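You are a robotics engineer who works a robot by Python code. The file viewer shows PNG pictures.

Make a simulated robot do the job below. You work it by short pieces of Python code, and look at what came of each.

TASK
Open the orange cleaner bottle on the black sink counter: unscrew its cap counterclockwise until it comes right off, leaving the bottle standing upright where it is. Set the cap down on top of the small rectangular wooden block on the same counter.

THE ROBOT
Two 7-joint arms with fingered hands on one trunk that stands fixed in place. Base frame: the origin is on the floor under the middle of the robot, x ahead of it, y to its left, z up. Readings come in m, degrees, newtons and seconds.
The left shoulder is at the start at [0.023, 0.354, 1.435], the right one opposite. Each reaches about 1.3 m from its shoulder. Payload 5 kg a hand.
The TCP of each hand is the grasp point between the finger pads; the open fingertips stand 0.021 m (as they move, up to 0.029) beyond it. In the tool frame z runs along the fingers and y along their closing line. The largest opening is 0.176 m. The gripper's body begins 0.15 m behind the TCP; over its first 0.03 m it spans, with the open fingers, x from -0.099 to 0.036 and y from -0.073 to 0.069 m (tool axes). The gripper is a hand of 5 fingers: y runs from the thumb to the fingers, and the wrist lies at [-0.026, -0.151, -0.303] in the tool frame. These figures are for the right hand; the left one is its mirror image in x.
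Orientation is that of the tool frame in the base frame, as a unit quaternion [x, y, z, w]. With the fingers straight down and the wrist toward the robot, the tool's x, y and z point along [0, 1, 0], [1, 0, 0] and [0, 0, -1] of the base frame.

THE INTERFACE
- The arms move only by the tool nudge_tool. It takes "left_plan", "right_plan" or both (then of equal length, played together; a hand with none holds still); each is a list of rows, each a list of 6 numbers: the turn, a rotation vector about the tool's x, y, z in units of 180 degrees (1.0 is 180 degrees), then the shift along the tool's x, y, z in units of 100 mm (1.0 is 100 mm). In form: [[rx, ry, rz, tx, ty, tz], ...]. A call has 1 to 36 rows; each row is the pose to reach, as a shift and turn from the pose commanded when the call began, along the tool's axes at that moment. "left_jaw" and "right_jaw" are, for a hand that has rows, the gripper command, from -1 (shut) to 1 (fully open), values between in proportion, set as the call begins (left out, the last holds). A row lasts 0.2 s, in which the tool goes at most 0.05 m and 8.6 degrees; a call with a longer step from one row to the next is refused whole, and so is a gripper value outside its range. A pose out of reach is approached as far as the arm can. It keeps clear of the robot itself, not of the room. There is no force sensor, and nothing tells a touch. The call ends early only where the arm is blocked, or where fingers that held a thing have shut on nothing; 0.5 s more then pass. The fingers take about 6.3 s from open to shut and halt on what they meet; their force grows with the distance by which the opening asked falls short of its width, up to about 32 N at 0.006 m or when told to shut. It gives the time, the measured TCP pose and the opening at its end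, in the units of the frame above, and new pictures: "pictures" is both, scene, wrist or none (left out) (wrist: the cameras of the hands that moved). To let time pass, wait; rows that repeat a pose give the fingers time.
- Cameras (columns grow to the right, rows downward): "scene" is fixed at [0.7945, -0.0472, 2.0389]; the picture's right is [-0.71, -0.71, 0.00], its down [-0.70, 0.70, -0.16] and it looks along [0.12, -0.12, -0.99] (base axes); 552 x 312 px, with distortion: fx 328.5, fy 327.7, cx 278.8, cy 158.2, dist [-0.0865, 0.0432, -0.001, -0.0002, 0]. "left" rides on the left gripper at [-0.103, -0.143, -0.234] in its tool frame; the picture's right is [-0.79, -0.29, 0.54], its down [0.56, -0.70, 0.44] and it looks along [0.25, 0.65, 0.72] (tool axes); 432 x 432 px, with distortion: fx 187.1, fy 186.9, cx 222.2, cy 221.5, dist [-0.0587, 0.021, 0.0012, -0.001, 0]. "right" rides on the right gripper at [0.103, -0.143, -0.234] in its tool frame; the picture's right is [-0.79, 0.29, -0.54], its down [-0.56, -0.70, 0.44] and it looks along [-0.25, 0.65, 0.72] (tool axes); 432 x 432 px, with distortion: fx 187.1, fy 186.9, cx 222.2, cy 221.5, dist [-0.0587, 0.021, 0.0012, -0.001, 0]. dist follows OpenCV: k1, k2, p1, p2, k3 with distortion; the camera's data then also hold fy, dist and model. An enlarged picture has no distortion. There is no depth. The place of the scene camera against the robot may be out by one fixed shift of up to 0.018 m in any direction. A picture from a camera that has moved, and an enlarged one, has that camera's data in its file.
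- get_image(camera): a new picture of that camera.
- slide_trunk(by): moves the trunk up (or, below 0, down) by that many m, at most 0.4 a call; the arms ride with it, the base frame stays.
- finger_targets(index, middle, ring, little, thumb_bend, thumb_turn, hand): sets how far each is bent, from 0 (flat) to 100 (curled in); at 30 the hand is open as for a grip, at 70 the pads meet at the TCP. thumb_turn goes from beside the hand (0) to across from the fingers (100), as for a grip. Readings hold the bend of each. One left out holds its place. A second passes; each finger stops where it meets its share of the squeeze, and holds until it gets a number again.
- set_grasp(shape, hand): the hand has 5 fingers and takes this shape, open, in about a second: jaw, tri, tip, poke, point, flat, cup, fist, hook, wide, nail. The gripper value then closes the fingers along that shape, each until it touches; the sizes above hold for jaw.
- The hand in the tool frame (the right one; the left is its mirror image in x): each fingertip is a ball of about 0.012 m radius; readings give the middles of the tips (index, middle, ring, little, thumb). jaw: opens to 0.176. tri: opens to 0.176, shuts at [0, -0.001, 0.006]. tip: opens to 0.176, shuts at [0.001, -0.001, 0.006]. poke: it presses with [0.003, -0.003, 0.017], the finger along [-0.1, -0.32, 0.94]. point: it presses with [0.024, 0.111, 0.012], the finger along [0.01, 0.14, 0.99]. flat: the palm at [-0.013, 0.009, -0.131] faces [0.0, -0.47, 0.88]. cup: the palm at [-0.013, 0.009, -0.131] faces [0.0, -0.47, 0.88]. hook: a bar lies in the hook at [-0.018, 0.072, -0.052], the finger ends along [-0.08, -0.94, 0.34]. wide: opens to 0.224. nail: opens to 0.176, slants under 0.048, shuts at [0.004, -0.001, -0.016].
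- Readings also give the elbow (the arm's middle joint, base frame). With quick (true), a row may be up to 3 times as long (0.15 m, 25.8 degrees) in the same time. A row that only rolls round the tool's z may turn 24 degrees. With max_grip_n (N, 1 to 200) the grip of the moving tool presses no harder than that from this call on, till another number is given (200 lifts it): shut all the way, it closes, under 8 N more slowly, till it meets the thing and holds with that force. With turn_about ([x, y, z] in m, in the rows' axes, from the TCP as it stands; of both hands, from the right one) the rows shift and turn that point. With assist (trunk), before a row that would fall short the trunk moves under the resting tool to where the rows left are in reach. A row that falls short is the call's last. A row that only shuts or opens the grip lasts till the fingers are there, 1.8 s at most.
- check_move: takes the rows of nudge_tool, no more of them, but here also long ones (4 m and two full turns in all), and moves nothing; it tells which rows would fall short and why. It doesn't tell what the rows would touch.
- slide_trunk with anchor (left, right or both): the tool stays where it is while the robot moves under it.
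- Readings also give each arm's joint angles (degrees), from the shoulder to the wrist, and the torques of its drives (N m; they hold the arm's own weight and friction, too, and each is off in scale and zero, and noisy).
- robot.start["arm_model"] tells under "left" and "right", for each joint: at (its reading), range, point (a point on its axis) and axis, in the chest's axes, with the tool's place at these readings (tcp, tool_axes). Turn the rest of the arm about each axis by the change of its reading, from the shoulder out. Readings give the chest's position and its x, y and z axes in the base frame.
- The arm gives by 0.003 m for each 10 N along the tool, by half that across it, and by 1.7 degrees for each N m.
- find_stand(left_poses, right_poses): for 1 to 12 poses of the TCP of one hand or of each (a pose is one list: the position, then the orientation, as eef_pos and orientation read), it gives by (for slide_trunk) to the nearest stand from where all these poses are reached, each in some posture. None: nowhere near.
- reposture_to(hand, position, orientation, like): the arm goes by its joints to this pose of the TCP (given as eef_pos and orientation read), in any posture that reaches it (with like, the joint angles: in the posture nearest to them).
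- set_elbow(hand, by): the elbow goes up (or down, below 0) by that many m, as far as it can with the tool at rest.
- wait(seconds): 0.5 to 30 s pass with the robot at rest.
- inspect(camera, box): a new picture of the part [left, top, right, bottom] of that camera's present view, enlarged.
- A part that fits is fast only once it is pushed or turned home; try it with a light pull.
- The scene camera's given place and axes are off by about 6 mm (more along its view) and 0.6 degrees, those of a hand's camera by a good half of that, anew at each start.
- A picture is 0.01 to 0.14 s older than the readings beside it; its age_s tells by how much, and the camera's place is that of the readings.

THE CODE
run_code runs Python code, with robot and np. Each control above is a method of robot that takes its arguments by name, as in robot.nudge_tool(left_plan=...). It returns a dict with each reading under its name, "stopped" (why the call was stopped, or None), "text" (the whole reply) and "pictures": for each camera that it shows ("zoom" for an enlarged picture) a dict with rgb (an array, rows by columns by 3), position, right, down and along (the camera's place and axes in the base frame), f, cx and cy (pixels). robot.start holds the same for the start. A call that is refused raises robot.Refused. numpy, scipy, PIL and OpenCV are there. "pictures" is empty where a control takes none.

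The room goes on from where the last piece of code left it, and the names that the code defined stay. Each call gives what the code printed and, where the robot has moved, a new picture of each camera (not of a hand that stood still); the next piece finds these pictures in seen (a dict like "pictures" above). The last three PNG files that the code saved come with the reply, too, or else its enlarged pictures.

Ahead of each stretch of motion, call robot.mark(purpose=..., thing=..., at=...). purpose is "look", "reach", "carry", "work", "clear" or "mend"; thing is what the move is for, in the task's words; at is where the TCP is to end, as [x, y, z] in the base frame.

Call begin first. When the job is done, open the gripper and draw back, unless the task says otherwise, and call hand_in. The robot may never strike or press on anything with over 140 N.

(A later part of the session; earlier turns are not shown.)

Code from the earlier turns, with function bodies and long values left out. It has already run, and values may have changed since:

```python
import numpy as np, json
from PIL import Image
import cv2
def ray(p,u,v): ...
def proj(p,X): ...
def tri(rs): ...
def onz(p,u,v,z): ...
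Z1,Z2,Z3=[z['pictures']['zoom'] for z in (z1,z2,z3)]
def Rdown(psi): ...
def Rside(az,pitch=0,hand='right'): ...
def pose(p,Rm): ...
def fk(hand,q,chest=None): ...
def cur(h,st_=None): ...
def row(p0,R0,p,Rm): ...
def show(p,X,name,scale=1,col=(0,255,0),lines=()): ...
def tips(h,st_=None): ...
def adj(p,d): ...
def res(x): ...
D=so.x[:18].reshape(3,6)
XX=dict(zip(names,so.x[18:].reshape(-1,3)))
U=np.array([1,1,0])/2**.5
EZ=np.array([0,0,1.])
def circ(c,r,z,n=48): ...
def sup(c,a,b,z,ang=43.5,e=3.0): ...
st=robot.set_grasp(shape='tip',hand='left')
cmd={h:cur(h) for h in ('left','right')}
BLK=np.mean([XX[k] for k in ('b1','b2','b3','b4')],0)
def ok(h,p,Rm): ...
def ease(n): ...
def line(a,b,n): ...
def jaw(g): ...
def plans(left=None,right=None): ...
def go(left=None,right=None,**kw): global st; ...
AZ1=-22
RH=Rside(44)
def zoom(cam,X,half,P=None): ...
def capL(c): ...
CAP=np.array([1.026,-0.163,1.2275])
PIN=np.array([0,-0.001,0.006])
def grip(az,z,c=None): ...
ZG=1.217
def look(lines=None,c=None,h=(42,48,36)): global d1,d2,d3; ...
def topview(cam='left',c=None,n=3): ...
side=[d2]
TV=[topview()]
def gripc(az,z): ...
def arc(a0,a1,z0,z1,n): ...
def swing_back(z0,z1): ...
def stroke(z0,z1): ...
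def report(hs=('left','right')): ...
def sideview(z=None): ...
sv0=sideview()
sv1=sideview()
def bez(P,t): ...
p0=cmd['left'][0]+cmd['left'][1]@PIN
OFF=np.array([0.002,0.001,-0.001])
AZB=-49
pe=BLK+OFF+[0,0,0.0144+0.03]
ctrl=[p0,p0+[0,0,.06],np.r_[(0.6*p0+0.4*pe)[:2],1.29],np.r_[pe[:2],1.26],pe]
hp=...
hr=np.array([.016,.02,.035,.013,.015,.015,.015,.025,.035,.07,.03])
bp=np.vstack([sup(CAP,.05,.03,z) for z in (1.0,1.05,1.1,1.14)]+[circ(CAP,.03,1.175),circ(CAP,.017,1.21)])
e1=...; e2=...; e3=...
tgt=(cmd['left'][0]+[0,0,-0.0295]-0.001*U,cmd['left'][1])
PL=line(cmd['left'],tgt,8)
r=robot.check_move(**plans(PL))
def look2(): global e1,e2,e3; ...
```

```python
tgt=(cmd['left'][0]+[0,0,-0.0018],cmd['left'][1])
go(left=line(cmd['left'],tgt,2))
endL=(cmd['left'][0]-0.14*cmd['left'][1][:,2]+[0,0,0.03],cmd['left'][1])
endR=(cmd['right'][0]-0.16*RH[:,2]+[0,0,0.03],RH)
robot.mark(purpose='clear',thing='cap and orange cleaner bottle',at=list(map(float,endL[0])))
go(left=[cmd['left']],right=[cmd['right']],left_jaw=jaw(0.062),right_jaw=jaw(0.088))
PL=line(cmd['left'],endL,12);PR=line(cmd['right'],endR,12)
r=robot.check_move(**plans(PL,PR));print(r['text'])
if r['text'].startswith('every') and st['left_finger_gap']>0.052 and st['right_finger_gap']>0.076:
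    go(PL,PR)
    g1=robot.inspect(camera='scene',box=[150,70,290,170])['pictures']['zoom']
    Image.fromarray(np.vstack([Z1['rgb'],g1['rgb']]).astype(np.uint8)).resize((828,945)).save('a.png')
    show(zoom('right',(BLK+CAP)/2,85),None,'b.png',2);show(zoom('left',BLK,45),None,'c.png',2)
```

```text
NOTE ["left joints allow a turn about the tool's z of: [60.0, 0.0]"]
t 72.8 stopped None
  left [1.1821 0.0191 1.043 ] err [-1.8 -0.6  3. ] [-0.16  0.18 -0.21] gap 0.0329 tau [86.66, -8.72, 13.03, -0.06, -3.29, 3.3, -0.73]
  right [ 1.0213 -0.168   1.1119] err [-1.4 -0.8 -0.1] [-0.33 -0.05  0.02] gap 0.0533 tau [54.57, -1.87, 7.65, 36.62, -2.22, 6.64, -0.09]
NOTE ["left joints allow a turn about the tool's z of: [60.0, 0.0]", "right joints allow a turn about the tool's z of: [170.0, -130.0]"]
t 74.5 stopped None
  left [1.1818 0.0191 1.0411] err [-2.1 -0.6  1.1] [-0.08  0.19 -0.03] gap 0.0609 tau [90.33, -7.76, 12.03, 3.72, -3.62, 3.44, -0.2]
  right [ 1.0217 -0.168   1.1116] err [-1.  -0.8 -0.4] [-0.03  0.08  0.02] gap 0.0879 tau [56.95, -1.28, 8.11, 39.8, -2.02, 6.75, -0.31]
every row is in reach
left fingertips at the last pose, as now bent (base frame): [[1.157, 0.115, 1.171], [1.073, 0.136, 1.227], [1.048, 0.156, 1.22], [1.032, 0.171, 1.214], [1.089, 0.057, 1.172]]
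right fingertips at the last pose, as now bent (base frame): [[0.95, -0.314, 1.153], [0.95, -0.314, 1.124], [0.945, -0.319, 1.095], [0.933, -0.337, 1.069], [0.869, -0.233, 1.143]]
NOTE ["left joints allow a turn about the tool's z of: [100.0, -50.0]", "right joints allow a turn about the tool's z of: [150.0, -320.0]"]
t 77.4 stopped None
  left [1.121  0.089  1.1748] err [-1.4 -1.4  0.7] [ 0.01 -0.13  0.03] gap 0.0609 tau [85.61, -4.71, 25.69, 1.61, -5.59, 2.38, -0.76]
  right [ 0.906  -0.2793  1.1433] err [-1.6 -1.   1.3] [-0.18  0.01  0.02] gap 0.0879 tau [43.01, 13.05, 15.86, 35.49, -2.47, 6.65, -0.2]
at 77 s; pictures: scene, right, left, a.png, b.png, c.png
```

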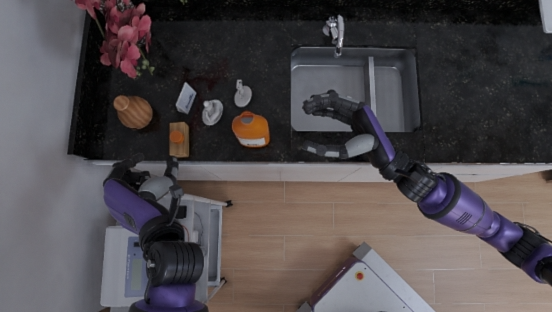

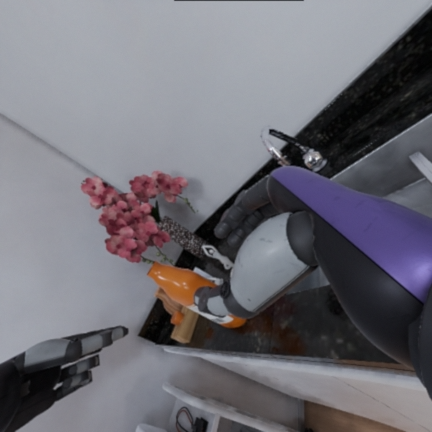

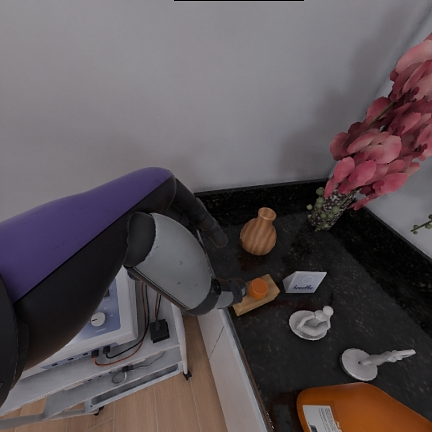

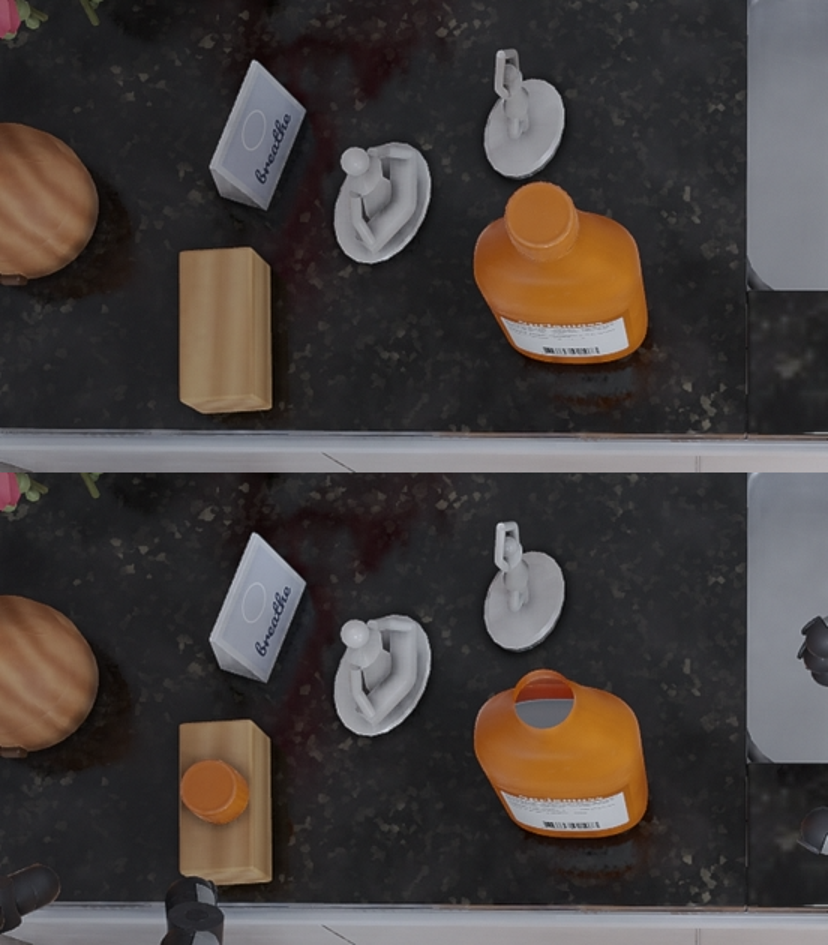

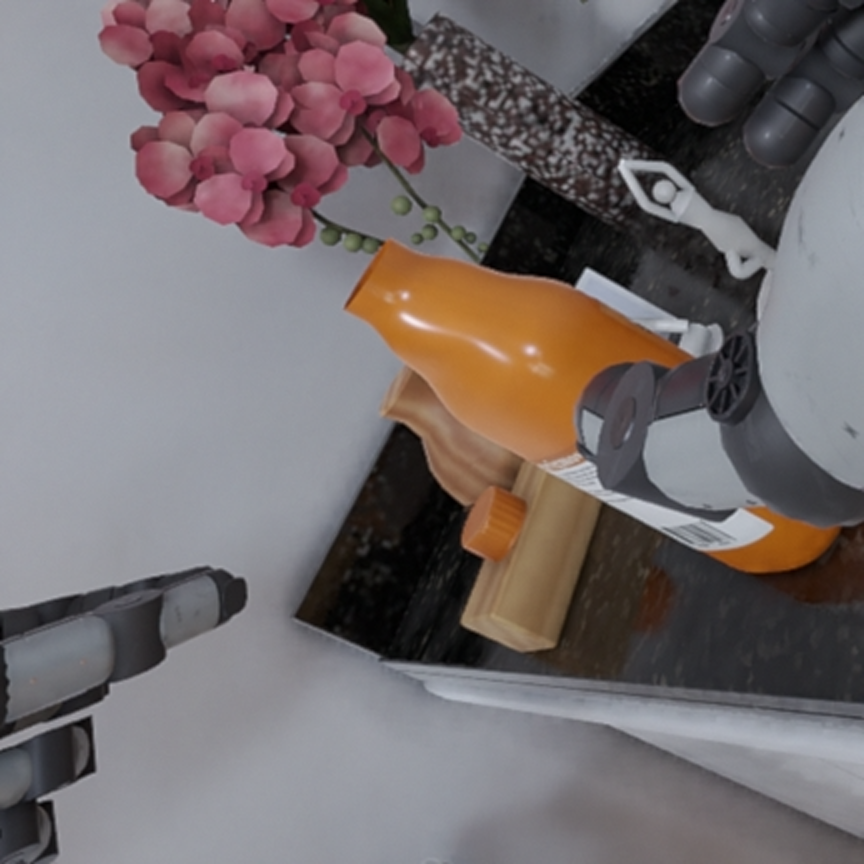

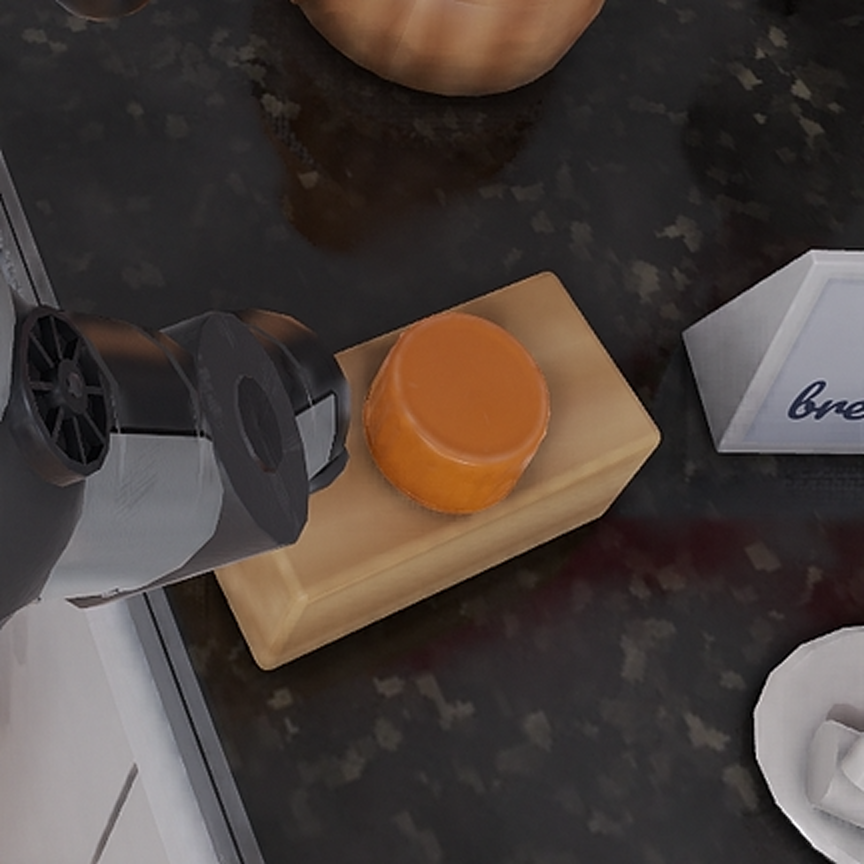

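Request:
hand_in()

```text
Handed in.
```

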